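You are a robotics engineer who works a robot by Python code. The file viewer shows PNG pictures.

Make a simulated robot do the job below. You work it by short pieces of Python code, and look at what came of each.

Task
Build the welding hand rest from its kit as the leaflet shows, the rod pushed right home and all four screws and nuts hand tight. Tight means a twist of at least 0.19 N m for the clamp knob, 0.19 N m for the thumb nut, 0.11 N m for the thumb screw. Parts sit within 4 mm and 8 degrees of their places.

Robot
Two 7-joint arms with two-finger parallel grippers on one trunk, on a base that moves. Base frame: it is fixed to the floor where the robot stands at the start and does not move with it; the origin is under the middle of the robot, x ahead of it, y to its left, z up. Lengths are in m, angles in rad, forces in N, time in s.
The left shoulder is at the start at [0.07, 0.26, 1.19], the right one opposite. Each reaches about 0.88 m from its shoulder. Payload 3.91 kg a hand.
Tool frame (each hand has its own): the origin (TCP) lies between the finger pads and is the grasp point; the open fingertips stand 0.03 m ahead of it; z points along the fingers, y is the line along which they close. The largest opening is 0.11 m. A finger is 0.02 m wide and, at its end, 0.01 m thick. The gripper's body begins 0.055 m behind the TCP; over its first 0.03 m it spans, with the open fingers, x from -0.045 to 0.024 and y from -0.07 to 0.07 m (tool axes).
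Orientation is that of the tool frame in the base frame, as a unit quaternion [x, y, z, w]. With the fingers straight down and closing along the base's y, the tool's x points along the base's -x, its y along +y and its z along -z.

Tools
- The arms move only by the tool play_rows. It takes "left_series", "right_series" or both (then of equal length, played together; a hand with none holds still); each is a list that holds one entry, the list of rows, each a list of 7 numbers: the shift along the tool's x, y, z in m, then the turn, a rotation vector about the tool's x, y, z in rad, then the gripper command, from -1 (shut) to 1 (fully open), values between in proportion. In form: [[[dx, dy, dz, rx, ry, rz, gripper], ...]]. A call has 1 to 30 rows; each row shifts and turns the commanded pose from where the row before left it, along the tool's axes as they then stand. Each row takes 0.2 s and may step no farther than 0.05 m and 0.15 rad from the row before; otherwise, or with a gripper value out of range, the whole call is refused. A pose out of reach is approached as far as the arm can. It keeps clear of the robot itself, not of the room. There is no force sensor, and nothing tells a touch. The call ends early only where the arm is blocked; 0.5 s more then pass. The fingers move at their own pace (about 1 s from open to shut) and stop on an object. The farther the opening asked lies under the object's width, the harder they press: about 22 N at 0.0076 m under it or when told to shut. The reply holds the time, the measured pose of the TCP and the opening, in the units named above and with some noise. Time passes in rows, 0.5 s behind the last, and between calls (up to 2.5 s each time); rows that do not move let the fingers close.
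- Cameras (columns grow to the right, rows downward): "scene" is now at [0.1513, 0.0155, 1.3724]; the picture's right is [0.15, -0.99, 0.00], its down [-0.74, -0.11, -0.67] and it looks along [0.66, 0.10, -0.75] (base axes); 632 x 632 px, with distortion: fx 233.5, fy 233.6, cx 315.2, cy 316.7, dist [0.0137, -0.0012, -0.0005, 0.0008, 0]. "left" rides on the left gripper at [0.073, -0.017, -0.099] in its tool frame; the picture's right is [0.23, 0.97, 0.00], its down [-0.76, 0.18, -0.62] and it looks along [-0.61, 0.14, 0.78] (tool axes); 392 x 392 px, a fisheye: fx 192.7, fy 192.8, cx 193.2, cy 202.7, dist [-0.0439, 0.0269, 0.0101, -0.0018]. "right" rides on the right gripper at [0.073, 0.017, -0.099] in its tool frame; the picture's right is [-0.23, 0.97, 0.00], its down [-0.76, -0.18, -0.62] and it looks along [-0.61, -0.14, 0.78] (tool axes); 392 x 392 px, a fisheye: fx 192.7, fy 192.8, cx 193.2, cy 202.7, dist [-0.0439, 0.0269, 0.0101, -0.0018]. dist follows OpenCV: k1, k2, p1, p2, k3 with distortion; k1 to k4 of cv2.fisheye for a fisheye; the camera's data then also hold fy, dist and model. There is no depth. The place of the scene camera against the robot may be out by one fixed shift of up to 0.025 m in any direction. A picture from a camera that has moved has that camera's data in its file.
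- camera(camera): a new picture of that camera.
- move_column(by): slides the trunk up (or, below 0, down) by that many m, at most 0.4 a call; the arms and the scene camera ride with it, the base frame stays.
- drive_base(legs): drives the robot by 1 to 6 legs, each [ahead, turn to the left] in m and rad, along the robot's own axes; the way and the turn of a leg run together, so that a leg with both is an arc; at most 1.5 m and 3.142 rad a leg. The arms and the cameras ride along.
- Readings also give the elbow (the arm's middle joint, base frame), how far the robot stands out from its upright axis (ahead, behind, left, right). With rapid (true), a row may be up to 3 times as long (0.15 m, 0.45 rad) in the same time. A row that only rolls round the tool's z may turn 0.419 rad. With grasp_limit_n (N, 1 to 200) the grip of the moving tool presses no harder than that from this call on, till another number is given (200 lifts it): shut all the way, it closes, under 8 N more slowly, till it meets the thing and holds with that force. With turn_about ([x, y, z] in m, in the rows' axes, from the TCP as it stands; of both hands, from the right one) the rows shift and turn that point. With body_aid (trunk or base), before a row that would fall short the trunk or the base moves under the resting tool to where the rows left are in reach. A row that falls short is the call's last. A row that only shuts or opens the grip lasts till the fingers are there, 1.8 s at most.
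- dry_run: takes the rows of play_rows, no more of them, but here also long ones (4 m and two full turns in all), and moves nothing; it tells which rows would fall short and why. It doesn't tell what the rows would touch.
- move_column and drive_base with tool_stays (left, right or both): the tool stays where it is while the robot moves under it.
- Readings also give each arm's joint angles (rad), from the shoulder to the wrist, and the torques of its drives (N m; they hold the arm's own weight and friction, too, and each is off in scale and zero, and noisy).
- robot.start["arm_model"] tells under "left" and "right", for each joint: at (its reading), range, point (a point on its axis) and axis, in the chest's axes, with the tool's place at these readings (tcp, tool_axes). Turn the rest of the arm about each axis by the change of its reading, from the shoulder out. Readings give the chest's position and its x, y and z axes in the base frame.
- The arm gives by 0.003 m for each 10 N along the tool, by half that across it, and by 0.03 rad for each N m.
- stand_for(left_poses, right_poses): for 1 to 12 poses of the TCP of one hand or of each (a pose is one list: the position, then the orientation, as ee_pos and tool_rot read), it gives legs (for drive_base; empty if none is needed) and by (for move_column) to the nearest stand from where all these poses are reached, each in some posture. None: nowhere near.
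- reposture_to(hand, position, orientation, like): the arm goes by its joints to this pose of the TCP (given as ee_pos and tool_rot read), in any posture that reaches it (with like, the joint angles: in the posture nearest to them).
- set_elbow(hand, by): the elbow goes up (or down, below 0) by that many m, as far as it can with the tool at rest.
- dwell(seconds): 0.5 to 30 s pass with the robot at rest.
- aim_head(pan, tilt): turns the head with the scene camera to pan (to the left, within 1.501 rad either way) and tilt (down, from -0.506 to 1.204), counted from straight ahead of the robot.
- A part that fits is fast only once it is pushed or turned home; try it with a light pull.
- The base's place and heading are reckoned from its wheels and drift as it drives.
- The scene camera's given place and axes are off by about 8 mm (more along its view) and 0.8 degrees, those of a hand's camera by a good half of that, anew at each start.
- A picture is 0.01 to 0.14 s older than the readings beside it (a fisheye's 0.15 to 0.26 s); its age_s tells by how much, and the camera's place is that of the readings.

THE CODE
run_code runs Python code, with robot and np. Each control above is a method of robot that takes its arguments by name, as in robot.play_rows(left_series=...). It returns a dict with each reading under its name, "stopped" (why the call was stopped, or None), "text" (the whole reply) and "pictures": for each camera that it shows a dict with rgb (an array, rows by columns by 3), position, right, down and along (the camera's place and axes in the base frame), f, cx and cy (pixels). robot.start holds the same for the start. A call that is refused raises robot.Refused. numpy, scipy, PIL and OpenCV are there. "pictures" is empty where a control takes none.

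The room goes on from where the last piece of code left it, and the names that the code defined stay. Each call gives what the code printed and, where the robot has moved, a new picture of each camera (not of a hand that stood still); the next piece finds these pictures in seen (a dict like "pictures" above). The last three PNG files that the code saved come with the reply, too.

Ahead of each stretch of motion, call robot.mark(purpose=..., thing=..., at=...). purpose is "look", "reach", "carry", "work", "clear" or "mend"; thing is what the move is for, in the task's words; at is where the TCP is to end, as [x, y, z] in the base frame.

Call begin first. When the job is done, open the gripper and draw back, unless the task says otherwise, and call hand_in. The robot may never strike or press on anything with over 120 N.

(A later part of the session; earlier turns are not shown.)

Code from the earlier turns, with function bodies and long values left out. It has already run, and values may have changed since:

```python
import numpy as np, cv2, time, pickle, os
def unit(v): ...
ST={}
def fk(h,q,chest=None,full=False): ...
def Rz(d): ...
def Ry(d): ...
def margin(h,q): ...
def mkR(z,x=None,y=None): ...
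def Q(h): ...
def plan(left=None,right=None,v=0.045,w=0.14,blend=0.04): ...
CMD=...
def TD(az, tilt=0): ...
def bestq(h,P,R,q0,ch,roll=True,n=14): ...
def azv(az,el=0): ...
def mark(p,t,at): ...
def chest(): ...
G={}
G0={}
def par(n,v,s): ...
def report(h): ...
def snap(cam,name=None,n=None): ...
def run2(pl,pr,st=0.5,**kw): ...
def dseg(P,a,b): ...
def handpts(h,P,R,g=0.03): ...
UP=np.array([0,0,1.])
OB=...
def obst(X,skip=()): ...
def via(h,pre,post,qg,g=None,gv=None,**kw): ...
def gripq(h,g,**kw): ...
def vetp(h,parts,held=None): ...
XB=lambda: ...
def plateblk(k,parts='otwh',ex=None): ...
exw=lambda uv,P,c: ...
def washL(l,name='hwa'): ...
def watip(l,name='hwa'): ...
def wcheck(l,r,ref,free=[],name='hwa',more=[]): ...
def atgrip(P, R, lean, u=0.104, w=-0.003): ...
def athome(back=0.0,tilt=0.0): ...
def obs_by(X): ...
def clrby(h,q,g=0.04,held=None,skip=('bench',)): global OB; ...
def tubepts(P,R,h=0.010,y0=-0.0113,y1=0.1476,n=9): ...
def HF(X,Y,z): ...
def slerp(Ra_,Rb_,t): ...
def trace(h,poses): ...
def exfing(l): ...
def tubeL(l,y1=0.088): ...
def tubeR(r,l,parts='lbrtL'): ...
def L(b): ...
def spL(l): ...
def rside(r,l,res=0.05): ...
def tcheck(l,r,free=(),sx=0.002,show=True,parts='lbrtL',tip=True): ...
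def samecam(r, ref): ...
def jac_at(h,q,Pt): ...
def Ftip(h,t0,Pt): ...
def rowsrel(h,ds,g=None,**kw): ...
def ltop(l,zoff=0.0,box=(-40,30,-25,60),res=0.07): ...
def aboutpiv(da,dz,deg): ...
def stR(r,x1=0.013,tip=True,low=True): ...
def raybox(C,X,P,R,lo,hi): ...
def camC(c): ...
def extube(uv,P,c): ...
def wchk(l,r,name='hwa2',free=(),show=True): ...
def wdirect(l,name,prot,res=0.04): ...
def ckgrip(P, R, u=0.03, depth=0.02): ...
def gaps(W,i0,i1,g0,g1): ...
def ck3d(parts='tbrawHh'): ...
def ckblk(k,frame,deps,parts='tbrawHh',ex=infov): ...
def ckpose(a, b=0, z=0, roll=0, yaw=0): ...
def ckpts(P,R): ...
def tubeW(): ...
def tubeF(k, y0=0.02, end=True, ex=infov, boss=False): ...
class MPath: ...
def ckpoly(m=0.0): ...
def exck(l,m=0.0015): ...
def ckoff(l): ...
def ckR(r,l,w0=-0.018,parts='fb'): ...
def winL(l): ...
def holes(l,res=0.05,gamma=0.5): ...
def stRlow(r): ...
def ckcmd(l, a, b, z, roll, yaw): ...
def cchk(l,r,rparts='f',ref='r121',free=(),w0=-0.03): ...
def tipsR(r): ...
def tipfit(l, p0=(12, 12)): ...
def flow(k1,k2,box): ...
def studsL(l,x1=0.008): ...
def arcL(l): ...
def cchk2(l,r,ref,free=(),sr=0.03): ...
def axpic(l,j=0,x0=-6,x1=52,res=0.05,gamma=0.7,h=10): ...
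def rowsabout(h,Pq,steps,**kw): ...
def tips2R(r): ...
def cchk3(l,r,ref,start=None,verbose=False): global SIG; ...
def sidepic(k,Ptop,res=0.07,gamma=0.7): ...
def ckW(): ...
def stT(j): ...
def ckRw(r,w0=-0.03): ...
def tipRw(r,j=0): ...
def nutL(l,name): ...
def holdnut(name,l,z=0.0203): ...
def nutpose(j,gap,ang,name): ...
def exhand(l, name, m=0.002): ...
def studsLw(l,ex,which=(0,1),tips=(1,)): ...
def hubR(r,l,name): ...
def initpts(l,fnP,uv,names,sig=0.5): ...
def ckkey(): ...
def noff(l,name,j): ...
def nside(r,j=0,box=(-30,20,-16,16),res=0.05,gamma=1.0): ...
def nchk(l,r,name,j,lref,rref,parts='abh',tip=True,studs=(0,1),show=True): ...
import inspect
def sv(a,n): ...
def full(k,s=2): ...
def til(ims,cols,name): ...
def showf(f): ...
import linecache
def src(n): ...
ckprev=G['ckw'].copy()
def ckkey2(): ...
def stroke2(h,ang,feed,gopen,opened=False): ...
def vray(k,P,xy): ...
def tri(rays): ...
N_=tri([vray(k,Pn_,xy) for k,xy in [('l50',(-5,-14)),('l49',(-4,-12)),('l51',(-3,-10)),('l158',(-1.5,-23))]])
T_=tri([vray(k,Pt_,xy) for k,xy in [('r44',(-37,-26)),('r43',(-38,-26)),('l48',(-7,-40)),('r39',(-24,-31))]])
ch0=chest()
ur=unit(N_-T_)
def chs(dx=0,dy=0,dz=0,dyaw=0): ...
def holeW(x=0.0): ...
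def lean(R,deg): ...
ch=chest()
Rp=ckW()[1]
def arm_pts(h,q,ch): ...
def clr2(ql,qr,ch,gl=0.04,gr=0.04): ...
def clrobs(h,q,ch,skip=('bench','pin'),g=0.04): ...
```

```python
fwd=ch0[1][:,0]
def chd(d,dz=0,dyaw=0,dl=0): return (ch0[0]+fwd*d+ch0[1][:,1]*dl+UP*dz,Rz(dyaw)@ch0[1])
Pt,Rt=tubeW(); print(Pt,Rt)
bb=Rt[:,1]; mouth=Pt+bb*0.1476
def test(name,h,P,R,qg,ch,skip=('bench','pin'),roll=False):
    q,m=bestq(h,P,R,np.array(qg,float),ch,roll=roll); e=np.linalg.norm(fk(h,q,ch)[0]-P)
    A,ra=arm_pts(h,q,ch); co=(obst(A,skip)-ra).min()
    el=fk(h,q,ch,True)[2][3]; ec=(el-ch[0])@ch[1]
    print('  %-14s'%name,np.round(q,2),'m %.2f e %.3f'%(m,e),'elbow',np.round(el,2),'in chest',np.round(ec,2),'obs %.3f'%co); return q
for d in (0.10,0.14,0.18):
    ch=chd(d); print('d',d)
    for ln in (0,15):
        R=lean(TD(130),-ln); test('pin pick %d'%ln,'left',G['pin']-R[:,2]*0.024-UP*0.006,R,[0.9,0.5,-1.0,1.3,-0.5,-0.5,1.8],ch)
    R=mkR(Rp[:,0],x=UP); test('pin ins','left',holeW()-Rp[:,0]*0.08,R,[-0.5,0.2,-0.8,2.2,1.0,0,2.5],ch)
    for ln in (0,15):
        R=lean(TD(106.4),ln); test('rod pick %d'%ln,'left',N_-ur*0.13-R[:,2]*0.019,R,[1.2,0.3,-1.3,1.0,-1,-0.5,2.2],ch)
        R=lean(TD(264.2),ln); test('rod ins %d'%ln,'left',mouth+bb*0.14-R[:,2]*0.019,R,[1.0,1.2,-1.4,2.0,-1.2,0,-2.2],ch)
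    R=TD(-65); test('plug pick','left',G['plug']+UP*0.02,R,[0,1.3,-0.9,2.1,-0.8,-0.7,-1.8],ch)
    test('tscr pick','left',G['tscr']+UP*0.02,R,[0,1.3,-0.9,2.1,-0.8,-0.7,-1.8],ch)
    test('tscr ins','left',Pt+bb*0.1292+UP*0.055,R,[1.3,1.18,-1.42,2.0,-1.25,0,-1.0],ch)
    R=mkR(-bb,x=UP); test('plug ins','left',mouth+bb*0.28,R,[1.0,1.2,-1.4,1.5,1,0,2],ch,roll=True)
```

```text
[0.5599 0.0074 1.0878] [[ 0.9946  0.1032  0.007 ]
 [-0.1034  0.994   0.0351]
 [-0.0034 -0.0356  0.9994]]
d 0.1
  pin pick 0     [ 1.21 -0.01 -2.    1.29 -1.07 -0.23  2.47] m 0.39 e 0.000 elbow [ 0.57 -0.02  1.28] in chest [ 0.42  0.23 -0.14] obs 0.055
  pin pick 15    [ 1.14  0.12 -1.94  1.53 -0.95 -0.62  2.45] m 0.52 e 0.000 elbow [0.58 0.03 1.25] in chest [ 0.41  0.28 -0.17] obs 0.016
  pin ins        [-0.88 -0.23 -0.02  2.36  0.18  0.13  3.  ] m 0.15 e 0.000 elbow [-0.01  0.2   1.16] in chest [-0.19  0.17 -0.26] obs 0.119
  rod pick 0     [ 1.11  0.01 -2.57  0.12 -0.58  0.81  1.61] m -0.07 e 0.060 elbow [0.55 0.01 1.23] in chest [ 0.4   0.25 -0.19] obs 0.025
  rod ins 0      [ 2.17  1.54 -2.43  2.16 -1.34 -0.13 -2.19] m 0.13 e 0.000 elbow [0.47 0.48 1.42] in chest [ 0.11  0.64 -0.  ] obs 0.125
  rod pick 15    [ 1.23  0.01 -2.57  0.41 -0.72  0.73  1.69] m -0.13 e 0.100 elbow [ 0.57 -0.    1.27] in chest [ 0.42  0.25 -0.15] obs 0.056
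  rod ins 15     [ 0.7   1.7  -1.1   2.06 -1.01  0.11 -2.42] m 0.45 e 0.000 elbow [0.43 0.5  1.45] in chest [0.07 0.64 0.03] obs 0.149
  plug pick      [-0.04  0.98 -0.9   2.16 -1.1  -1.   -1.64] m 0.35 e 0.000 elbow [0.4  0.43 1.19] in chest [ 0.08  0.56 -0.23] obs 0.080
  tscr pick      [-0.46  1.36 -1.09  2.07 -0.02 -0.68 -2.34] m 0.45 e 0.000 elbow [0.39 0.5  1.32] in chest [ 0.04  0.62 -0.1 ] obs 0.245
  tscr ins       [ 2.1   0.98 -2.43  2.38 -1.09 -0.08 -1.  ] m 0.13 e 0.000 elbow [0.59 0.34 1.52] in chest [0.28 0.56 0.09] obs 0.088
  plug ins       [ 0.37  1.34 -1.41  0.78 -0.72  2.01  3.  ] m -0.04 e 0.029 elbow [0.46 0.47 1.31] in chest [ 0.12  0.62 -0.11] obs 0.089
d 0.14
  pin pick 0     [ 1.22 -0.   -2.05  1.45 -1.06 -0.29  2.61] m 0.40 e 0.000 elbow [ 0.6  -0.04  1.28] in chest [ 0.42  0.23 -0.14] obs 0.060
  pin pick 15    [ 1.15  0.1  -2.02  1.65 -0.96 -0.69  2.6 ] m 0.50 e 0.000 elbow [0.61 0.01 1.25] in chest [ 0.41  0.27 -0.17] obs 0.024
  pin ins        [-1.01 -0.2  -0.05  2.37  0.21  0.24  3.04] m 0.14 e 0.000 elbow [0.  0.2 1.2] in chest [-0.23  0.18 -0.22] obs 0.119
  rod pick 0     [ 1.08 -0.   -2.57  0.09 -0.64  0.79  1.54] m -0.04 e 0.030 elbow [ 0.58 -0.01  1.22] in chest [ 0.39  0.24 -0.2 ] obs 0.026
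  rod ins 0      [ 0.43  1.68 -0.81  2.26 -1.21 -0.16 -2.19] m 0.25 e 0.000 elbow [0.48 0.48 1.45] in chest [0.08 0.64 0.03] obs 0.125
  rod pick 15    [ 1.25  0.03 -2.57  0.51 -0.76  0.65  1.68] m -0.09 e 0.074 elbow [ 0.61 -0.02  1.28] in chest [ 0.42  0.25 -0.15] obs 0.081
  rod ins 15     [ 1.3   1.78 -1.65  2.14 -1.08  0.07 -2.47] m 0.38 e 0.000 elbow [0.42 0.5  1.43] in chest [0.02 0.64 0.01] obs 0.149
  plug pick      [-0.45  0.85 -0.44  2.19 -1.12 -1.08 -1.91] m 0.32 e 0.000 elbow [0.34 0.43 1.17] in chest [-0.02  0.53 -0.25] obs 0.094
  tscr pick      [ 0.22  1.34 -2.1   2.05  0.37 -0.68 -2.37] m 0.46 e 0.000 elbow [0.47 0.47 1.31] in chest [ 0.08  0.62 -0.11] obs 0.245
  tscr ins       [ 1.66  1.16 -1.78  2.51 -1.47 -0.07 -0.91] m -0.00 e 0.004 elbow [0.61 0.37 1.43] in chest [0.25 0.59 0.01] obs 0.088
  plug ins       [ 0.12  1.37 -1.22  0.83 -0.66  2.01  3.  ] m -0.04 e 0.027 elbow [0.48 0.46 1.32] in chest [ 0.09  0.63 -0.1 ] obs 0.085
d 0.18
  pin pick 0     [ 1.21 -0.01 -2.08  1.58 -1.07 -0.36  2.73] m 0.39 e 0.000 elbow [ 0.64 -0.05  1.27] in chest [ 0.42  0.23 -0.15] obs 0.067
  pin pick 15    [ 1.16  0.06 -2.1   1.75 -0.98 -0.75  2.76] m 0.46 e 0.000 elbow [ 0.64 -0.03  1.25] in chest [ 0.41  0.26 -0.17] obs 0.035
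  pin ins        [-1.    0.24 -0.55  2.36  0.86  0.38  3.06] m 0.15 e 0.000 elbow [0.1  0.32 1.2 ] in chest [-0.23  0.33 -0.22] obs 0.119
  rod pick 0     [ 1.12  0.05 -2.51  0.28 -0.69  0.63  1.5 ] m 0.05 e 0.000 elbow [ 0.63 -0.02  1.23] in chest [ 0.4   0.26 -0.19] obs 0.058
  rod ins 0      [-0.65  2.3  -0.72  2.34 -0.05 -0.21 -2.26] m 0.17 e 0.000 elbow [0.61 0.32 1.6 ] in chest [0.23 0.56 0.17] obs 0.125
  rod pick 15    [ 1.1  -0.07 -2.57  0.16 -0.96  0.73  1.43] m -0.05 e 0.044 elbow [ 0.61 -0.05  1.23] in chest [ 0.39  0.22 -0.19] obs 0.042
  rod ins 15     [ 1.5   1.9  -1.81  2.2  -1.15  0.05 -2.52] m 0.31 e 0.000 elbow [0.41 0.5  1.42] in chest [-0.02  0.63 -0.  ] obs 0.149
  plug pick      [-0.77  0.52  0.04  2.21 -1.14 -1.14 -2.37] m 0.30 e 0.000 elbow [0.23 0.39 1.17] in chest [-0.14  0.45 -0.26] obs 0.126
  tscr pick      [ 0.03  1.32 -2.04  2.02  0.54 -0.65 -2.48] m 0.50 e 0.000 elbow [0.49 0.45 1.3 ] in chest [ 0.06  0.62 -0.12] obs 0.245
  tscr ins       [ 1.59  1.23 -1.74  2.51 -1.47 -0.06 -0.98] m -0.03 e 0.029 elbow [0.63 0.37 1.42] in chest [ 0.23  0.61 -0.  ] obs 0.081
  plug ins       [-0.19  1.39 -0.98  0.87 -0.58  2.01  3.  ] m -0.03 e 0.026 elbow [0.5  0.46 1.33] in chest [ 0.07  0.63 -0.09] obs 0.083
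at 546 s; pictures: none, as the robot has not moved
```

```python
print({k:v for k,v in ST.items() if 'out' in k or 'base' in k})
def chb(x,y,hd,z=1.4276): return (np.array([x,y,z]),Rz(hd))
def testm(name,h,P,R,qgs,ch,**kw):
    best=None
    for qg in qgs:
        q,m=bestq(h,P,R,np.array(qg,float),ch,roll=False); e=np.linalg.norm(fk(h,q,ch)[0]-P)
        s=min(m,margin(h,q).min())-10*e
        if best is None or s>best[0]: best=(s,q)
    return test(name,h,P,R,best[1],ch,**kw)
for hd in (5,17):
    ch=chb(0,0,hd); print('in place',hd)
    R=TD(185); testm('pin pick','right',G['pin']+UP*0.018,R,[[0.9,0.3,-1.3,1.3,-1,-0.7,1.6]],ch)
    for yaw in (0,15):
        z=Rz(yaw)@Rp[:,0]; R=mkR(z,x=-Rp[:,1])
        testm('pin ins %d'%yaw,'right',holeW()-Rp[:,0]*0.05-z*0.024,R,[[0.3,0.0,-1.5,1.7,1.0,-0.3,-1.4],[0.8,0.3,-1.5,1.9,1.0,-0.3,-1.4],[0,0.2,-0.8,2,1,0,-1.4]],ch)
for (x,y,hd) in ((0.14,0.0,17),(0.135,0.04,17),(0.15,0.0,5),(0.14,0.0,30)):
  for zc in (1.4276,1.30):
    ch=chb(x,y,hd,zc); print(x,y,hd,zc)
    R=TD(106.4); testm('rod pick','right',N_-ur*0.14-R[:,2]*0.019,R,[[1.2,0.3,-1.3,1.0,-1,-0.5,0]],ch)
    if zc>1.4:
      for ln in (0,-15):
        R=lean(TD(264.2),ln); testm('rod ins %d'%ln,'right',mouth+bb*0.15-R[:,2]*0.019,R,[[1.5,0.0,-1.4,1.0,-1.2,0,2.2],[1.5,0.0,-2.4,1.0,-1.2,0,2.2]],ch)
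```

```text
{'stands out': [0.696, 0.284, 0.434, 0.334], "left joints allow a turn about the tool's z of": [0.698, -5.236], 'left hand out of reach, approached as far as the arm can': 'row 1 (row 1: joint 1, 2 at its end (1 is at the shoulder); short by 0.005 m and 0.0 rad)', "right joints allow a turn about the tool's z of": [2.793, -4.712]}
in place 5
  pin pick       [ 1.24  0.51 -2.01  1.43 -0.94 -0.21  2.5 ] m 0.53 e 0.000 elbow [ 0.43 -0.38  1.3 ] in chest [ 0.39 -0.42 -0.13] obs 0.122
  pin ins 0      [ 0.15 -0.33 -1.17  1.39  1.39 -0.05 -1.76] m 0.07 e 0.000 elbow [ 0.14 -0.1   1.08] in chest [ 0.13 -0.11 -0.34] obs 0.113
  pin ins 15     [ 0.16 -0.11 -1.22  1.64  1.18 -0.19 -1.76] m 0.29 e 0.000 elbow [ 0.16 -0.18  1.06] in chest [ 0.14 -0.19 -0.37] obs 0.105
in place 17
  pin pick       [ 1.17  0.81 -1.96  1.64 -0.9  -0.32  2.56] m 0.57 e 0.000 elbow [ 0.46 -0.4   1.31] in chest [ 0.33 -0.51 -0.12] obs 0.122
  pin ins 0      [ 0.04 -0.28 -0.94  1.6   1.34  0.07 -1.88] m 0.12 e 0.000 elbow [ 0.14 -0.1   1.07] in chest [ 0.1  -0.13 -0.36] obs 0.113
  pin ins 15     [-0.   -0.08 -0.97  1.81  1.12 -0.09 -1.88] m 0.32 e 0.000 elbow [ 0.14 -0.17  1.05] in chest [ 0.09 -0.2  -0.37] obs 0.105
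0.14 0.0 17 1.4276
  rod pick       [ 1.15  0.1  -2.57  0.34 -0.57  0.66 -2.27] m -0.03 e 0.020 elbow [ 0.61 -0.15  1.25] in chest [ 0.4  -0.28 -0.18] obs 0.091
  rod ins 0      [ 1.41 -0.4  -1.58  0.74 -1.47 -0.1   1.53] m -0.04 e 0.030 elbow [0.55 0.04 1.37] in chest [ 0.4  -0.08 -0.05] obs 0.101
  rod ins -15    [ 1.4  -0.26 -1.58  1.07 -1.26 -0.19  1.68] m 0.14 e 0.000 elbow [ 0.58 -0.    1.37] in chest [ 0.42 -0.13 -0.06] obs 0.106
0.14 0.0 17 1.3
  rod pick       [ 1.4   0.26 -2.14  0.68 -1.03  0.35 -2.57] m 0.42 e 0.000 elbow [ 0.65 -0.19  1.22] in chest [ 0.43 -0.33 -0.08] obs 0.120
0.135 0.04 17 1.4276
  rod pick       [ 1.14  0.16 -2.57  0.33 -0.55  0.67 -2.31] m -0.02 e 0.018 elbow [ 0.61 -0.13  1.25] in chest [ 0.4  -0.3  -0.18] obs 0.081
  rod ins 0      [ 1.48 -0.39 -1.71  0.84 -1.44  0.01  1.63] m 0.01 e 0.000 elbow [0.55 0.07 1.39] in chest [ 0.41 -0.09 -0.03] obs 0.133
  rod ins -15    [ 1.46 -0.14 -1.68  1.3  -1.19 -0.14  1.81] m 0.26 e 0.000 elbow [ 0.6  -0.    1.38] in chest [ 0.44 -0.18 -0.04] obs 0.106
0.135 0.04 17 1.3
  rod pick       [ 1.4   0.34 -2.13  0.71 -1.02  0.34 -2.62] m 0.43 e 0.000 elbow [ 0.65 -0.18  1.22] in chest [ 0.43 -0.36 -0.08] obs 0.108
0.15 0.0 5 1.4276
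  rod pick       [ 1.09 -0.16 -2.57  0.1  -0.66  0.76 -2.37] m -0.07 e 0.058 elbow [ 0.55 -0.15  1.23] in chest [ 0.39 -0.18 -0.19] obs 0.061
  rod ins 0      [ 1.44 -0.4  -1.75  0.97 -1.31  0.07  1.56] m -0.11 e 0.104 elbow [ 0.56 -0.05  1.38] in chest [ 0.4  -0.08 -0.05] obs 0.037
  rod ins -15    [ 1.42 -0.4  -1.7   1.   -1.22 -0.03  1.56] m -0.07 e 0.064 elbow [ 0.56 -0.05  1.37] in chest [ 0.4  -0.08 -0.05] obs 0.054
0.15 0.0 5 1.3
  rod pick       [ 1.42 -0.09 -2.57  0.53 -0.74  0.7  -2.31] m -0.02 e 0.016 elbow [ 0.6  -0.17  1.22] in chest [ 0.44 -0.21 -0.08] obs 0.087
0.14 0.0 30 1.4276
  rod pick       [ 1.11  0.49 -2.02  0.59 -0.84  0.26 -2.6 ] m 0.55 e 0.000 elbow [ 0.67 -0.17  1.26] in chest [ 0.38 -0.41 -0.17] obs 0.142
  rod ins 0      [ 1.61 -0.18 -1.95  1.15 -1.23  0.19  1.98] m 0.22 e 0.000 elbow [0.6  0.08 1.43] in chest [ 0.44 -0.16  0.  ] obs 0.133
  rod ins -15    [ 1.59  0.02 -1.89  1.49 -1.02 -0.08  2.09] m 0.42 e 0.000 elbow [0.65 0.02 1.43] in chest [ 0.45 -0.24 -0.  ] obs 0.106
0.14 0.0 30 1.3
  rod pick       [ 1.43  0.71 -2.06  1.14 -0.99  0.14 -2.41] m 0.47 e 0.000 elbow [ 0.7  -0.24  1.24] in chest [ 0.37 -0.49 -0.06] obs 0.155
at 546 s; pictures: none, as the robot has not moved
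```

```python
aa=Rt[:,0]; aa=unit(aa-UP*(aa@UP)); bh=np.cross(UP,aa)
tail=mouth+bb*0.245
def pitchR(az,pitch,x='top'):
    z=azv(az)*np.cos(np.radians(pitch))-UP*np.sin(np.radians(pitch)); return mkR(z,x=UP if x=='top' else -UP)
TASK={}
TASK['pin ins']=('right',[(holeW()-Rp[:,0]*0.055-pitchR(-6,p)[:,2]*0.024,pitchR(-6,p)) for p in (15,25)],[[0.3,0.0,-1.2,1.9,1.0,-0.1,0],[1.0,0.2,-1.8,2.0,1.0,-1.0,0],[1.2,0.1,-1.4,2.0,-0.5,-1.5,0]],(1.4276,))
TASK['rod pick']=('right',[(N_-ur*0.14+UP*0.019,TD(106.4))],[[1.2,0.3,-2.0,1.0,-1,0.2,-2.4]],(1.4276,1.33))
TASK['rod ins']=('right',[(mouth+bb*0.15-lean(TD(264.2),l)[:,2]*0.019,lean(TD(264.2),l)) for l in (0,)],[[1.5,0.0,-1.8,1.1,-1.2,0,2.0]],(1.4276,))
TASK['steady']=('left',[(Pt+bb*0.108-aa*0.018,mkR(aa,x=bh))],[[-0.2,0.2,-0.8,2.0,1.1,0,-2]],(1.4276,))
TASK['plug ins']=('left',[(tail+bb*0.02-azv(-96+l)*0.024,mkR(azv(-96+l),x=azv(-6+l))) for l in (35,45)],[[0.5,0.8,-1.2,1.2,1.0,0,-2],[1,1,-1.5,1.2,0,1,-2]],(1.4276,1.3))
TASK['tscr ins']=('left',[(Pt+bb*0.1292+UP*0.055,TD(0))],[[1.3,0.6,-1.42,1.5,-1.25,0,0]],(1.4276,))
def evalb(x,y,hd,show=False):
    out={}
    for n,(h,poses,qgs,zs) in TASK.items():
        best=(-9,)
        for zc in zs:
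            ch=chb(x,y,hd,zc)
            for i,(P,R) in enumerate(poses):
                for qg in qgs:
                    q,m=bestq(h,P,R,np.array(qg,float),ch,roll=True,n=6) if False else bestq(h,P,R,np.array(qg,float),ch,roll=False,n=8)
                    Pf,Rf,pts,_=fk(h,q,ch,True); e=np.linalg.norm(Pf-P)
                    A,ra=arm_pts(h,q,ch); rad=(np.linalg.norm((A[3:]-ch[0])[:,:2],axis=1)).min(); co=(obst(A,('bench','pin'))-ra).min()
                    s=min(margin(h,q)[:6].min(),q[3]-0.3)-10*e
                    sc=min(s,(rad-0.15)*5,co*4)
                    if sc>best[0]: best=(sc,s,rad,co,zc,i,q)
        out[n]=best
    if show:
        for n,b in out.items(): print('   %-9s sc %.2f m %.2f rad %.2f obs %.3f z %.2f i %d'%((n,)+b[:6]),np.round(b[6],2))
    return out
import time;t_=time.time()
for x,y,hd in ((0.12,0.03,30),(0.09,0.06,30),(0.10,0.10,25),(0.07,0.08,35)):
    print(x,y,hd,'depth %.3f'%(np.array([x,y,0])@azv(17.25))); evalb(x,y,hd,True)
print(time.time()-t_)
```

```text
0.12 0.03 30 depth 0.123
   pin ins   sc -0.43 m 0.06 rad 0.06 obs 0.119 z 1.43 i 0 [-0.37 -0.34 -0.95  2.1   1.41  0.17  2.53]
   rod pick  sc 0.51 m 0.51 rad 0.46 obs 0.137 z 1.33 i 0 [ 1.34  0.69 -2.04  0.94 -0.96  0.2  -2.55]
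   rod ins   sc 0.31 m 0.31 rad 0.37 obs 0.133 z 1.43 i 0 [ 1.66 -0.1  -2.02  1.28 -1.15  0.21  2.03]
   steady    sc 0.22 m 0.46 rad 0.21 obs 0.055 z 1.43 i 0 [ 0.37  0.06 -1.59  1.7   0.94 -0.34 -1.41]
   plug ins  sc 0.66 m 0.79 rad 0.43 obs 0.166 z 1.43 i 1 [ 0.92  0.56 -1.49  1.09  0.04  0.91 -0.58]
   tscr ins  sc 0.03 m 0.03 rad 0.32 obs 0.088 z 1.43 i 0 [ 1.61 -0.37 -1.72  1.23 -1.43  0.08 -0.49]
0.09 0.06 30 depth 0.104
   pin ins   sc -0.31 m 0.11 rad 0.09 obs 0.119 z 1.43 i 0 [-0.37 -0.29 -0.86  2.2   1.34  0.08  2.49]
   rod pick  sc 0.38 m 0.38 rad 0.46 obs 0.096 z 1.33 i 0 [ 1.31  0.64 -2.07  0.68 -0.96  0.34 -2.7 ]
   rod ins   sc 0.38 m 0.38 rad 0.38 obs 0.133 z 1.43 i 0 [ 1.7  -0.01 -2.09  1.35 -1.08  0.23  2.02]
   steady    sc 0.22 m 0.35 rad 0.22 obs 0.055 z 1.43 i 0 [ 0.41 -0.05 -1.6   1.56  0.94 -0.35 -1.35]
   plug ins  sc 0.66 m 0.74 rad 0.42 obs 0.166 z 1.43 i 1 [ 0.93  0.47 -1.5   1.04  0.04  0.87 -0.57]
   tscr ins  sc -0.17 m -0.17 rad 0.31 obs 0.093 z 1.43 i 0 [ 1.55 -0.4  -1.63  1.11 -1.47  0.   -0.58]
0.1 0.1 25 depth 0.125
   pin ins   sc -0.30 m 0.17 rad 0.09 obs 0.119 z 1.43 i 0 [-0.43 -0.22 -0.89  2.26  1.29  0.05  2.48]
   rod pick  sc 0.28 m 0.28 rad 0.45 obs 0.077 z 1.33 i 0 [ 1.3   0.56 -2.08  0.58 -0.98  0.38 -2.79]
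   rod ins   sc 0.37 m 0.37 rad 0.38 obs 0.133 z 1.43 i 0 [ 1.71 -0.03 -2.08  1.44 -1.08  0.2   2.02]
   steady    sc 0.22 m 0.31 rad 0.19 obs 0.055 z 1.43 i 0 [ 0.34 -0.09 -1.59  1.55  1.05 -0.33 -1.45]
   plug ins  sc 0.66 m 0.99 rad 0.44 obs 0.166 z 1.43 i 1 [ 0.87  0.61 -1.5   1.29  0.13  0.69 -0.58]
   tscr ins  sc -0.11 m -0.11 rad 0.31 obs 0.091 z 1.43 i 0 [ 1.56 -0.4  -1.65  1.16 -1.47  0.02 -0.45]
0.07 0.08 35 depth 0.091
   pin ins   sc -0.19 m 0.14 rad 0.11 obs 0.119 z 1.43 i 0 [-0.4  -0.25 -0.75  2.3   1.32  0.05  2.48]
   rod pick  sc 0.32 m 0.35 rad 0.47 obs 0.080 z 1.33 i 0 [ 1.27  0.77 -2.04  0.65 -0.95  0.37 -2.77]
   rod ins   sc 0.41 m 0.41 rad 0.41 obs 0.133 z 1.43 i 0 [ 1.74  0.16 -2.15  1.51 -1.03  0.2   2.07]
   steady    sc 0.22 m 0.22 rad 0.22 obs 0.055 z 1.43 i 0 [ 0.4  -0.18 -1.59  1.4   0.83 -0.31 -1.3 ]
   plug ins  sc 0.66 m 0.83 rad 0.43 obs 0.166 z 1.30 i 1 [ 1.17  0.43 -1.56  1.25  0.02  0.69 -0.38]
   tscr ins  sc -0.56 m -0.56 rad 0.31 obs 0.104 z 1.43 i 0 [ 1.47 -0.4  -1.52  1.14 -1.47 -0.13 -0.66]
4.438979864120483
at 546 s; pictures: none, as the robot has not moved
```

```python
TASK['rod ins']=('right',[(mouth+bb*0.14-lean(TD(264.2),l)[:,2]*0.019,lean(TD(264.2),l)) for l in (0,)],[[1.5,0.0,-1.8,1.1,-1.2,0,2.0]],(1.4276,))
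for hd in (20,24):
  for d in (0,0.14):
    x,y,_=azv(hd)*d
    print(hd,d,'depth %.3f'%(np.array([x,y,0])@azv(17.25))); evalb(x,y,hd,True)
for hd in (20,24):
  ch=chb(0,0,hd)
  for p in (0,15,30):
    for xx in ('top','under'):
        R=pitchR(-6,p,xx); testm('pin %d %s'%(p,xx),'right',holeW()-Rp[:,0]*0.055-R[:,2]*0.024,R,[[0.0,0.0,-1.0,1.7,1.2,0,2.5 if xx=='top' else -0.5],[1.0,0.2,-1.8,1.8,0,-1.2,2.5 if xx=='top' else -0.5],[1.5,0.2,-1.8,1.8,-1,-1.2,0]],ch)
  for yaw in (10,20):
        z=Rz(yaw)@Rp[:,0]; R=mkR(z,x=-Rp[:,1])
        testm('pin yaw %d'%yaw,'right',holeW()-Rp[:,0]*0.055-z*0.024,R,[[0.3,0.0,-1.5,1.7,1.0,-0.3,-1.4],[0.8,0.3,-1.5,1.9,1.0,-0.3,-1.4],[0,0.2,-0.8,2,1,0,-1.4]],ch)
```

```text
20 0 depth 0.000
   pin ins   sc -0.03 m 0.05 rad 0.14 obs 0.119 z 1.43 i 0 [ 0.01 -0.35 -0.85  1.81  1.4  -0.15  2.59]
   rod pick  sc -0.80 m -0.80 rad 0.41 obs 0.040 z 1.33 i 0 [ 1.33  0.2  -2.57  0.33 -0.52  0.84 -2.24]
   rod ins   sc -0.26 m -0.26 rad 0.32 obs 0.102 z 1.43 i 0 [ 1.67 -0.4  -2.57  0.71 -0.71  0.76  1.91]
   steady    sc 0.22 m 0.51 rad 0.33 obs 0.055 z 1.43 i 0 [ 0.62  0.11 -1.57  1.48  0.95 -0.44 -1.08]
   plug ins  sc 0.66 m 0.76 rad 0.46 obs 0.166 z 1.30 i 1 [ 1.12  0.68 -1.41  1.06 -0.01  0.88 -0.38]
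   tscr ins  sc 0.03 m 0.03 rad 0.32 obs 0.088 z 1.43 i 0 [ 1.69 -0.37 -2.11  0.78 -1.22  0.49 -0.72]
20 0.14 depth 0.140
   pin ins   sc -0.49 m 0.09 rad 0.05 obs 0.119 z 1.43 i 0 [-0.38 -0.31 -1.05  2.07  1.37  0.13  2.52]
   rod pick  sc 0.38 m 0.38 rad 0.44 obs 0.111 z 1.33 i 0 [ 1.33  0.41 -2.08  0.68 -0.99  0.3  -2.66]
   rod ins   sc 0.15 m 0.15 rad 0.34 obs 0.125 z 1.43 i 0 [ 1.58 -0.25 -1.87  1.14 -1.3   0.13  1.85]
   steady    sc 0.17 m 0.50 rad 0.18 obs 0.055 z 1.43 i 0 [ 0.17  0.1  -1.39  1.81  0.95 -0.25 -1.61]
   plug ins  sc 0.66 m 0.84 rad 0.45 obs 0.166 z 1.30 i 1 [ 0.54  0.82 -0.57  1.68 -0.61  0.53 -0.73]
   tscr ins  sc 0.21 m 0.21 rad 0.35 obs 0.088 z 1.43 i 0 [ 1.72 -0.19 -1.86  1.56 -1.25  0.15 -0.17]
24 0 depth 0.000
   pin ins   sc -0.04 m 0.06 rad 0.14 obs 0.119 z 1.43 i 0 [-0.01 -0.34 -0.8   1.87  1.4  -0.13  2.56]
   rod pick  sc -0.67 m -0.67 rad 0.42 obs 0.038 z 1.33 i 0 [ 1.32  0.27 -2.57  0.33 -0.54  0.83 -2.27]
   rod ins   sc -0.10 m -0.10 rad 0.32 obs 0.117 z 1.43 i 0 [ 1.61 -0.4  -2.57  0.55 -0.87  0.82  1.79]
   steady    sc 0.22 m 0.45 rad 0.33 obs 0.055 z 1.43 i 0 [ 0.65  0.05 -1.63  1.42  0.91 -0.43 -1.02]
   plug ins  sc 0.64 m 0.64 rad 0.44 obs 0.166 z 1.30 i 1 [ 1.16  0.55 -1.47  0.94  0.01  0.94 -0.36]
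   tscr ins  sc -0.36 m -0.36 rad 0.31 obs 0.087 z 1.43 i 0 [ 1.74 -0.4  -2.22  0.89 -1.12  0.6  -0.64]
24 0.14 depth 0.139
   pin ins   sc -0.47 m 0.10 rad 0.06 obs 0.119 z 1.43 i 0 [-0.42 -0.3  -0.99  2.13  1.34  0.14  2.51]
   rod pick  sc 0.49 m 0.49 rad 0.45 obs 0.121 z 1.33 i 0 [ 1.35  0.57 -2.07  0.84 -0.96  0.25 -2.61]
   rod ins   sc 0.26 m 0.26 rad 0.36 obs 0.125 z 1.43 i 0 [ 1.65 -0.14 -1.98  1.33 -1.18  0.18  2.01]
   steady    sc 0.17 m 0.45 rad 0.18 obs 0.055 z 1.43 i 0 [ 0.26  0.05 -1.51  1.74  0.99 -0.29 -1.54]
   plug ins  sc 0.66 m 0.89 rad 0.45 obs 0.166 z 1.30 i 1 [ 0.68  0.75 -0.75  1.62 -0.56  0.53 -0.71]
   tscr ins  sc 0.11 m 0.11 rad 0.33 obs 0.088 z 1.43 i 0 [ 1.66 -0.29 -1.79  1.4  -1.35  0.12 -0.29]
  pin 0 top      [ 0.   -0.27 -0.9   1.65  1.33  0.1   2.82] m 0.13 e 0.000 elbow [ 0.13 -0.1   1.07] in chest [ 0.09 -0.14 -0.36] obs 0.118
  pin 0 under    [ 0.   -0.27 -0.9   1.65  1.33  0.09 -0.32] m 0.13 e 0.000 elbow [ 0.13 -0.1   1.07] in chest [ 0.09 -0.14 -0.36] obs 0.118
  pin 15 top     [ 0.02 -0.34 -0.87  1.8   1.42 -0.16  2.59] m 0.05 e 0.000 elbow [ 0.13 -0.07  1.08] in chest [ 0.1  -0.11 -0.35] obs 0.119
  pin 15 under   [ 0.01 -0.35 -0.86  1.81  1.41 -0.15 -0.55] m 0.05 e 0.000 elbow [ 0.13 -0.07  1.08] in chest [ 0.1  -0.11 -0.35] obs 0.119
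  pin 30 top     [ 0.04 -0.4  -0.76  1.92  1.47 -0.38  2.39] m -0.02 e 0.014 elbow [ 0.13 -0.05  1.09] in chest [ 0.11 -0.09 -0.34] obs 0.108
  pin 30 under   [ 0.04 -0.4  -0.76  1.92  1.47 -0.38 -0.75] m -0.02 e 0.014 elbow [ 0.13 -0.05  1.09] in chest [ 0.11 -0.09 -0.34] obs 0.108
  pin yaw 10     [-0.03 -0.14 -0.93  1.79  1.2  -0.02 -1.92] m 0.26 e 0.000 elbow [ 0.14 -0.15  1.06] in chest [ 0.08 -0.18 -0.37] obs 0.114
  pin yaw 20     [-0.04 -0.01 -0.94  1.9   1.05 -0.12 -1.88] m 0.40 e 0.000 elbow [ 0.15 -0.19  1.05] in chest [ 0.07 -0.23 -0.38] obs 0.104
  pin 0 top      [-0.03 -0.26 -0.84  1.71  1.32  0.12  2.79] m 0.14 e 0.000 elbow [ 0.13 -0.1   1.07] in chest [ 0.08 -0.14 -0.36] obs 0.118
  pin 0 under    [-0.03 -0.26 -0.83  1.71  1.32  0.12 -0.35] m 0.14 e 0.000 elbow [ 0.13 -0.1   1.07] in chest [ 0.08 -0.14 -0.36] obs 0.118
  pin 15 top     [-0.02 -0.35 -0.79  1.87  1.39 -0.12  2.56] m 0.06 e 0.000 elbow [ 0.12 -0.07  1.08] in chest [ 0.08 -0.11 -0.35] obs 0.119
  pin 15 under   [-0.01 -0.34 -0.8   1.87  1.41 -0.13 -0.58] m 0.06 e 0.000 elbow [ 0.13 -0.07  1.08] in chest [ 0.09 -0.11 -0.35] obs 0.119
  pin 30 top     [ 0.02 -0.4  -0.7   1.98  1.47 -0.35  2.36] m -0.02 e 0.013 elbow [ 0.13 -0.05  1.09] in chest [ 0.1  -0.09 -0.34] obs 0.109
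  pin 30 under   [ 0.02 -0.4  -0.7   1.98  1.47 -0.35 -0.78] m -0.02 e 0.013 elbow [ 0.13 -0.05  1.09] in chest [ 0.1  -0.09 -0.34] obs 0.109
  pin yaw 10     [-0.07 -0.13 -0.87  1.84  1.2   0.01 -1.94] m 0.27 e 0.000 elbow [ 0.14 -0.15  1.05] in chest [ 0.07 -0.19 -0.37] obs 0.114
  pin yaw 20     [-0.09  0.   -0.88  1.95  1.06 -0.1  -1.9 ] m 0.41 e 0.000 elbow [ 0.15 -0.19  1.05] in chest [ 0.06 -0.24 -0.38] obs 0.104
at 546 s; pictures: none, as the robot has not moved
```

```python
OB['nut1']=lambda X: dseg(X,stT(1)[0],stT(1)[0]+0.012*stT(1)[1])-0.0125
Rk=lean(TD(185),-20)
def pinTCP(R,top=None): return (G['pin'] if top is None else top)-UP*0.0065-R[:,2]*0.023
Pk=pinTCP(Rk); hov=Pk+UP*0.035
q,m=bestq('right',Pk,Rk,np.array([0.9,0.0,-1.3,1.0,-1.0,-0.7,1.6]),chest()); print(q,m,CMD['right'])
Pc,Rc_,_=CMD['left']
WL=[(Pc-Rp[:,0]*0.09,Rc_,0.036)]
post=[(Pk+UP*0.075,Rk,0.042,0.03),(hov,Rk,0.042)]
WR=via('right',[],post,q,g=0.06,need=0.04)
WR=gaps(WR,1,12,0.06,0.042)
CMDs=CMD['left']; CMD['left']=(Pc,Rc_,0.036)
pR=plan(right=WR,v=0.035,w=0.135)['right']; pL=plan(left=WL,v=0.025)['left']
CMD['left']=CMDs
vetp('right',[pR]); vetp('left',[pL]); print(len(pR),len(pL)); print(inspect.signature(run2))
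```

```text
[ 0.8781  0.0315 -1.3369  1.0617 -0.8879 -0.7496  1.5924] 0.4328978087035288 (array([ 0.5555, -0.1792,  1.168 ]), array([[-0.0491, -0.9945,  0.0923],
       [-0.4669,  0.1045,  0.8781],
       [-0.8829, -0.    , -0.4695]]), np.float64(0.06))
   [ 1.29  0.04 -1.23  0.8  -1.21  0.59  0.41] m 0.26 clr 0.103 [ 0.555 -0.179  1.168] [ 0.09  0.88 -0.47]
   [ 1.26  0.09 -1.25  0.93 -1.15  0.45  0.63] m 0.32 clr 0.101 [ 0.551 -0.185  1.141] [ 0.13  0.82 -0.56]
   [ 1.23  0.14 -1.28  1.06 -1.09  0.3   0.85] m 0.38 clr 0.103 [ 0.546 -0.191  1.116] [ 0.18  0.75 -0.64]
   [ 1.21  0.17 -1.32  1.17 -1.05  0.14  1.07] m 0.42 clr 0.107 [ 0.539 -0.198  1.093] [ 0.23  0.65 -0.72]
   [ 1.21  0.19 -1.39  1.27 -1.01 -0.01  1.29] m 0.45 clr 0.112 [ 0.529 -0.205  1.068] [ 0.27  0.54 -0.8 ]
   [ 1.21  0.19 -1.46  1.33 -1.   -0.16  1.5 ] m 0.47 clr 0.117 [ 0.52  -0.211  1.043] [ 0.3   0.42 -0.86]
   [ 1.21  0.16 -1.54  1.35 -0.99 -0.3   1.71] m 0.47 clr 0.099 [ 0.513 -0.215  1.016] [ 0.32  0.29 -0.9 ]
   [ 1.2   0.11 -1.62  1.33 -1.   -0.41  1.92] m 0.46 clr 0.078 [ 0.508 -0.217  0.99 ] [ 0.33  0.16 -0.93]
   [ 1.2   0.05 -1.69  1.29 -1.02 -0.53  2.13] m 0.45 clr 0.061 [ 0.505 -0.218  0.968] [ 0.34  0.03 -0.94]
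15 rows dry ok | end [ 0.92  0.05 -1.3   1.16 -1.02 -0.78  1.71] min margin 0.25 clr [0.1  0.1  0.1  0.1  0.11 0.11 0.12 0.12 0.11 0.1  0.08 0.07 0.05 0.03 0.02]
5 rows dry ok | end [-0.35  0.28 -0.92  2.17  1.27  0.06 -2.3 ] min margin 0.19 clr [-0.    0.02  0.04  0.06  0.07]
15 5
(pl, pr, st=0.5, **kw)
at 546 s; pictures: scene
```

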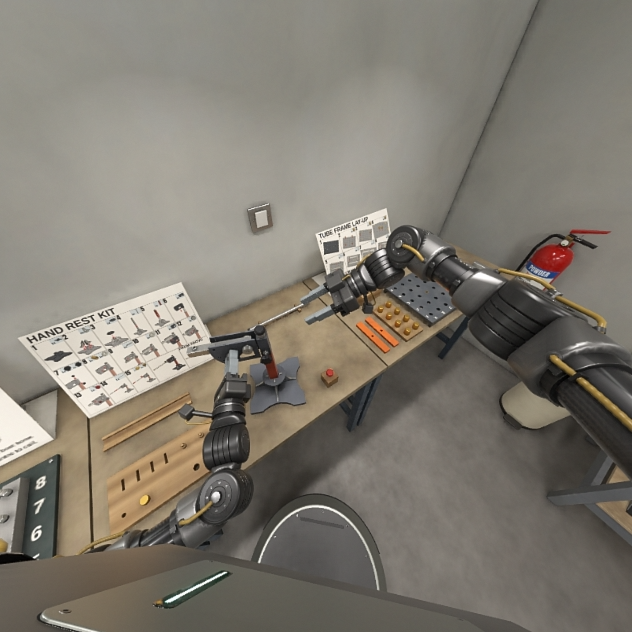

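```python
camL=np.array([0.073,-0.017,-0.099]); camR=np.array([0.073,0.017,-0.099])
def obsL(C,az,pitch=0):
    z=azv(az)*np.cos(np.radians(pitch))-UP*np.sin(np.radians(pitch)); R=mkR(z,x=azv(az+90)); return C-R@camL,R
Co=holeW()-Rp[:,0]*0.065+Rp[:,1]*0.225+UP*0.0
Po,Ro=obsL(Co,-48)
print(Po,(Po-holeW())@Rp,(Po+Ro[:,2]*0.03-holeW())@Rp)
q=Q('left')
for hd in (-25.9,-10,5,23):
    q=test('obs hd %d'%hd,'left',Po,Ro,q,chb(0,0,hd))
q=test('obs fwd','left',Po,Ro,q,chb(*(azv(23)*0.14)[:2],23))
Pc,Rc_,_=CMD['left']
WL=[(Pc-Rp[:,0]*0.045,Rc_,0.04,0.025),((Pc+Po)/2-Rp[:,0]*0.035,slerp(Rc_,Ro,0.5),0.06,0.04),(Po,Ro,0.08)]
CMDs=CMD['left']; CMD['left']=(Pc,Rc_,0.036)
pL=plan(left=WL,v=0.03,w=0.13)['left']
CMD['left']=CMDs
vetp('left',[pL]); print(len(pL))
for P,R,g in pL: print(np.round((P-holeW())@Rp,3),np.round(R[:,2],2),round(g,3))
```

```text
[0.5215 0.1963 1.1138] [-0.0403  0.1043  0.0153] [-0.018   0.0842  0.015 ]
  obs hd -25     [-0.24  1.32 -1.01  2.06  1.    0.2  -0.72] m 0.46 e 0.000 elbow [0.32 0.53 1.31] in chest [ 0.06  0.62 -0.12] obs 0.115
  obs hd -10     [ 0.8   1.13 -1.92  1.96  0.9   0.08 -0.63] m 0.56 e 0.000 elbow [0.3  0.55 1.29] in chest [ 0.2   0.59 -0.14] obs 0.115
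  obs hd 5       [ 0.93  0.85 -1.84  1.8   0.62  0.1  -0.56] m 0.71 e 0.000 elbow [0.24 0.55 1.26] in chest [ 0.28  0.52 -0.17] obs 0.115
  obs hd 23      [ 0.9   0.49 -1.56  1.54  0.2   0.25 -0.59] m 0.89 e 0.000 elbow [0.16 0.51 1.21] in chest [ 0.34  0.41 -0.22] obs 0.115
  obs fwd        [ 0.95  0.56 -1.99  1.95  0.59 -0.04 -0.76] m 0.56 e 0.000 elbow [0.27 0.59 1.22] in chest [ 0.34  0.44 -0.2 ] obs 0.115
10 rows dry ok | end [-0.4   1.3  -0.8   2.08  0.92  0.19 -0.74] min margin 0.23 clr [0.   0.02 0.03 0.04 0.05 0.05 0.04 0.03 0.03 0.03]
10
[-0.05  -0.034 -0.031] [ 0.99 -0.1   0.  ] 0.037
[-0.073 -0.033 -0.03 ] [ 0.99 -0.11 -0.  ] 0.04
[-0.079 -0.014 -0.024] [ 0.98 -0.21 -0.02] 0.046
[-0.077  0.005 -0.018] [ 0.95 -0.31 -0.04] 0.052
[-0.074  0.025 -0.011] [ 0.91 -0.41 -0.05] 0.057
[-0.068  0.045 -0.005] [ 0.87 -0.5  -0.05] 0.063
[-0.059  0.064  0.002] [ 0.81 -0.59 -0.04] 0.068
[-0.05   0.084  0.008] [ 0.74 -0.67 -0.02] 0.074
[-0.044  0.097  0.013] [ 0.7  -0.72 -0.01] 0.078
[-0.04   0.104  0.015] [ 0.67 -0.74 -0.  ] 0.08
at 546 s; pictures: scene
```

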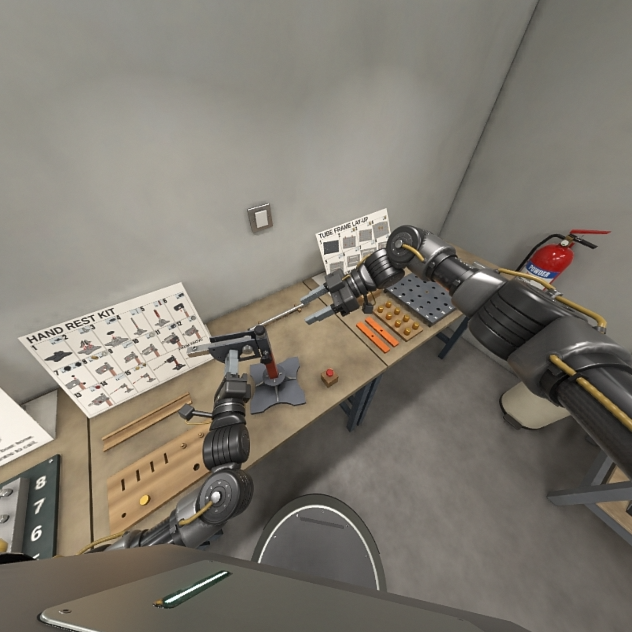

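```python
Co=holeW()-Rp[:,0]*0.07+Rp[:,1]*0.233
Po,Ro=obsL(Co,-48)
mark('clear','second thumb nut',Po)
gripq('left',0.036)
Pc,Rc_,_=CMD['left']
WL=[(Pc-Rp[:,0]*0.045,Rc_,0.04,0.025),((Pc+Po)/2-Rp[:,0]*0.035,slerp(Rc_,Ro,0.5),0.06,0.04),(Po,Ro,0.08)]
pL=plan(left=WL,v=0.022,w=0.10)['left']
if vetp('left',[pL]):
    mark('reach','lock pin',hov)
    run2(pL,pR)
    snap('left','l167');snap('right','r167');snap('scene','s167')
    report('left');report('right')
    til([full('l167'),full('r167')],2,'a.png')
```

```text
13 rows dry ok | end [-0.43  1.31 -0.8   2.08  0.95  0.21 -0.73] min margin 0.23 clr [-0.    0.01  0.03  0.04  0.04  0.05  0.05  0.05  0.04  0.04  0.04  0.04  0.04]
Traceback (most recent call last):
  File "code352", line 10, in <module>
    run2(pL,pR)
    ~~~~^^^^^^^
  File "code24", line 5, in nomtool
    R=camR(c['nom'] if 'nom' in c else c)@MOUNT[h][1].T; return (c['nom'] if 'nom' in c else c)['position']-R@MOUNT[h][0],R
      ~~~~^^^^^^^^^^^^^^^^^^^^^^^^^^^^^^^
TypeError: 'numpy.ndarray' object is not callable
at 551 s; pictures: scene, right, left
```

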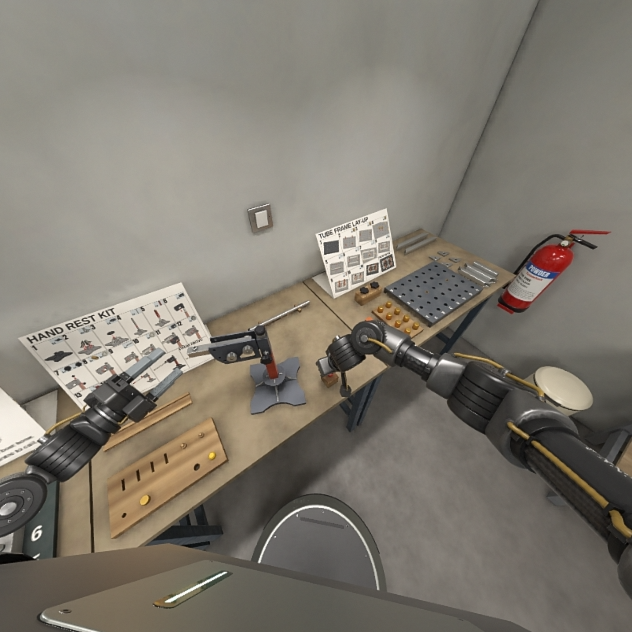

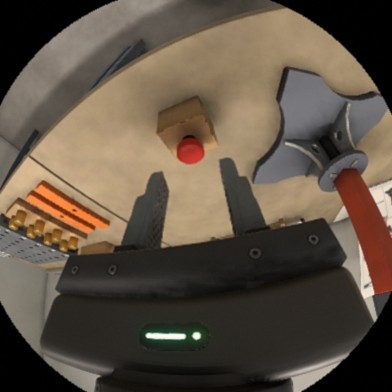

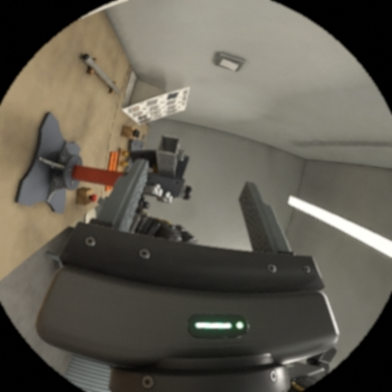

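```python
import re
ls=linecache.getlines('code3'); print(''.join(ls[9:13])); print(''.join(ls[54:64]))
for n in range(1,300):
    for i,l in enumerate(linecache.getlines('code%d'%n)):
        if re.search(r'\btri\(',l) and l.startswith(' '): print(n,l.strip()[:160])
def getdef(name):
    out=None
    for n in range(1,400):
        ls=linecache.getlines('code%d'%n)
        for i,l in enumerate(ls):
            if l.startswith('def %s('%name):
                j=i+1
                while j<len(ls) and ls[j].startswith(' '): j+=1
                out=''.join(ls[i:j])
    return out
for n in ['run2','corr','blk','solve','newepoch','upd','snap','prep','hold','heldF','toolfor','intool','toolpose','setjit','wrench','report']: print(getdef(n))
```

```text
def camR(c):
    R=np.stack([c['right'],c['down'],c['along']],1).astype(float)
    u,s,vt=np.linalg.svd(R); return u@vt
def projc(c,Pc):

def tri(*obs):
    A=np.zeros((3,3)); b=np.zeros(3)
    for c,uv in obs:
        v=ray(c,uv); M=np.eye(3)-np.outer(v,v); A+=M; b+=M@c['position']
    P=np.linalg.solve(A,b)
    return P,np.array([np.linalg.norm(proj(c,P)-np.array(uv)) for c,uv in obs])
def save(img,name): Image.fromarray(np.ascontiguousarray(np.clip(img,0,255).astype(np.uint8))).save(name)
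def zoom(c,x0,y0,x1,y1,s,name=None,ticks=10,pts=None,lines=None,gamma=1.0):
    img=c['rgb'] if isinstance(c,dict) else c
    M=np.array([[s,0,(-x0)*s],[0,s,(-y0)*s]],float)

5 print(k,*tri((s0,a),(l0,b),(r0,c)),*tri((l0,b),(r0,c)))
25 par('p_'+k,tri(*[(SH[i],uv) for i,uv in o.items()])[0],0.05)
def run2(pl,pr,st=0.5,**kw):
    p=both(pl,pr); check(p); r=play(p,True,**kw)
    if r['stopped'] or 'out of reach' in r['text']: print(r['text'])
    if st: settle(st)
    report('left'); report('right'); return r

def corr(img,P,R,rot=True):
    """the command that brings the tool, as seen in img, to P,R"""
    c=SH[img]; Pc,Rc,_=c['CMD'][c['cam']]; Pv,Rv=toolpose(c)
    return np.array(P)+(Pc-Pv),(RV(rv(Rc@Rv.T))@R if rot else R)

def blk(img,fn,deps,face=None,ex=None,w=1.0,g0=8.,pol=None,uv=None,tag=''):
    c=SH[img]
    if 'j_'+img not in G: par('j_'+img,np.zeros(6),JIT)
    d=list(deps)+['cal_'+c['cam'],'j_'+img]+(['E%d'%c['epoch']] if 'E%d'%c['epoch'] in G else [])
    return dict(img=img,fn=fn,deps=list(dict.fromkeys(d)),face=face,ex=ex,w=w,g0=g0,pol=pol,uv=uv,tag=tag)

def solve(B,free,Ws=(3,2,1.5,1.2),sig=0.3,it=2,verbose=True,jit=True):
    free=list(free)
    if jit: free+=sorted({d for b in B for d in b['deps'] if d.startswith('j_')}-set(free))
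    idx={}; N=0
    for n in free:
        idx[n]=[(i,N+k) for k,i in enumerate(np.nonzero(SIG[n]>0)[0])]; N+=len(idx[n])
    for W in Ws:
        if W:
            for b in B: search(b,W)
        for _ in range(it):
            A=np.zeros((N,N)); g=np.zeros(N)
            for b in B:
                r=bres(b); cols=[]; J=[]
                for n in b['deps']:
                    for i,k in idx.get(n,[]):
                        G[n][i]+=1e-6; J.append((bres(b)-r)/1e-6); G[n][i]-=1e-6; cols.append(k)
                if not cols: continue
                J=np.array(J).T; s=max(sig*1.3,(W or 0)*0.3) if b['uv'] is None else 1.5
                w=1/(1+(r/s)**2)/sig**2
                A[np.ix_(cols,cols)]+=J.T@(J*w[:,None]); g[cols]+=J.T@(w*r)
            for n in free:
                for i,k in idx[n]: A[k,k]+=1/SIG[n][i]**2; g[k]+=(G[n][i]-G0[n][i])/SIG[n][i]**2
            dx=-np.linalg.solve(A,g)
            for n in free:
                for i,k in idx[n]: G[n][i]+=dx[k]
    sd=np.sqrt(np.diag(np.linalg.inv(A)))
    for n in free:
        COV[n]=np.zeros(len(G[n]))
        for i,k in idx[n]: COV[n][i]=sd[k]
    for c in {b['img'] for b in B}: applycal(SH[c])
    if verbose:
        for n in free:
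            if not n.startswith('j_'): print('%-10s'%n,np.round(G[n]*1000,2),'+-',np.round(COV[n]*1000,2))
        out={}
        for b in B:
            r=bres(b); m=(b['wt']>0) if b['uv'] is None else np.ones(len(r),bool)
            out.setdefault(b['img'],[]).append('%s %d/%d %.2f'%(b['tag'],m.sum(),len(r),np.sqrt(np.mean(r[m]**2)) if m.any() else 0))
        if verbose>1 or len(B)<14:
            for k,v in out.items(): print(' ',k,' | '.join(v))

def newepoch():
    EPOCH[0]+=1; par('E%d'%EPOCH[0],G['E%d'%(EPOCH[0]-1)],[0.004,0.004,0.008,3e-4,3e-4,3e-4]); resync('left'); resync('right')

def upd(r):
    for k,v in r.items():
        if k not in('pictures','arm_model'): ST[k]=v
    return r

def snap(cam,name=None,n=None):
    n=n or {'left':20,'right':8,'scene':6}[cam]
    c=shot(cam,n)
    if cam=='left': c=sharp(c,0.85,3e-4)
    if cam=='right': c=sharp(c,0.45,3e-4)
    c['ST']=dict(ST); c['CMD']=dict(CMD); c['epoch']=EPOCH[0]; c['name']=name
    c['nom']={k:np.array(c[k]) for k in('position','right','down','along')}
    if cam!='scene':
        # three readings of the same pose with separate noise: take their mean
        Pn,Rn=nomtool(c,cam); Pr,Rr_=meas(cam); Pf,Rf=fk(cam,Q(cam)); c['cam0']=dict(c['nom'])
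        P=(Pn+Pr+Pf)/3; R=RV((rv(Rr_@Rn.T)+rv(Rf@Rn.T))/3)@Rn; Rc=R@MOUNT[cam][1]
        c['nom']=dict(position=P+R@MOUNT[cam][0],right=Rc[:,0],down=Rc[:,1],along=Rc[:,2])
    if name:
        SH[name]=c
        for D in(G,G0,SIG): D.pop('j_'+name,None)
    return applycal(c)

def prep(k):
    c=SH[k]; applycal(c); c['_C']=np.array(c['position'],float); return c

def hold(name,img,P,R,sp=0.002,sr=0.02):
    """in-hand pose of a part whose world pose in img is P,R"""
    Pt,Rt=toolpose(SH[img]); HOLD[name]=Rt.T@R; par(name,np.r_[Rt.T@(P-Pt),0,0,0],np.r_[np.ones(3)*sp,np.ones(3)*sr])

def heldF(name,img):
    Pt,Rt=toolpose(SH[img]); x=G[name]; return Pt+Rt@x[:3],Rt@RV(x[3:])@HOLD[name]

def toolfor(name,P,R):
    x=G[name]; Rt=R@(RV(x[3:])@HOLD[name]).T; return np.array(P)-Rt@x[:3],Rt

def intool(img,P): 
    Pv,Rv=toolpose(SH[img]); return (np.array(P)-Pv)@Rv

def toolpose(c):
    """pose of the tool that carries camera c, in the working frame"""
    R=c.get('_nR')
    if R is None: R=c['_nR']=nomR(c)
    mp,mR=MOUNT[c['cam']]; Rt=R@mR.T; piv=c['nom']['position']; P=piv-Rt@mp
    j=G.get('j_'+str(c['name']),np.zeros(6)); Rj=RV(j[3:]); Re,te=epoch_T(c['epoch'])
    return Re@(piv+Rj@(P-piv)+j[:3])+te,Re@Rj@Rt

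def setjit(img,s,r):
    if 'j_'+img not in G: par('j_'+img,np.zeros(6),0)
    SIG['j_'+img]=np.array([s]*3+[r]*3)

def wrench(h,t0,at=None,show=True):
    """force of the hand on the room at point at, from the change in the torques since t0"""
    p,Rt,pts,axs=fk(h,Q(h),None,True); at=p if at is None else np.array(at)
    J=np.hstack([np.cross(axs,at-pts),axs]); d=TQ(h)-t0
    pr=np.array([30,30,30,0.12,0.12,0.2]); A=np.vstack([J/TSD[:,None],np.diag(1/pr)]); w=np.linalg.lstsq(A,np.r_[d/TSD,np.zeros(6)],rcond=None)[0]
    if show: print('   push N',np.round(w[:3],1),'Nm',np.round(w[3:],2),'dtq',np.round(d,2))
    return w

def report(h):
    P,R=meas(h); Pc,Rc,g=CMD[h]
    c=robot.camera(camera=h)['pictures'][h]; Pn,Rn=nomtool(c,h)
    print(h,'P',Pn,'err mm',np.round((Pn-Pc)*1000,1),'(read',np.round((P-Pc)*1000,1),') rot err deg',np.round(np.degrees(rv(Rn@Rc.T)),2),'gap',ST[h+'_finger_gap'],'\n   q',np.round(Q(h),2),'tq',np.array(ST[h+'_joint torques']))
at 551 s; pictures: none, as the robot has not moved
```

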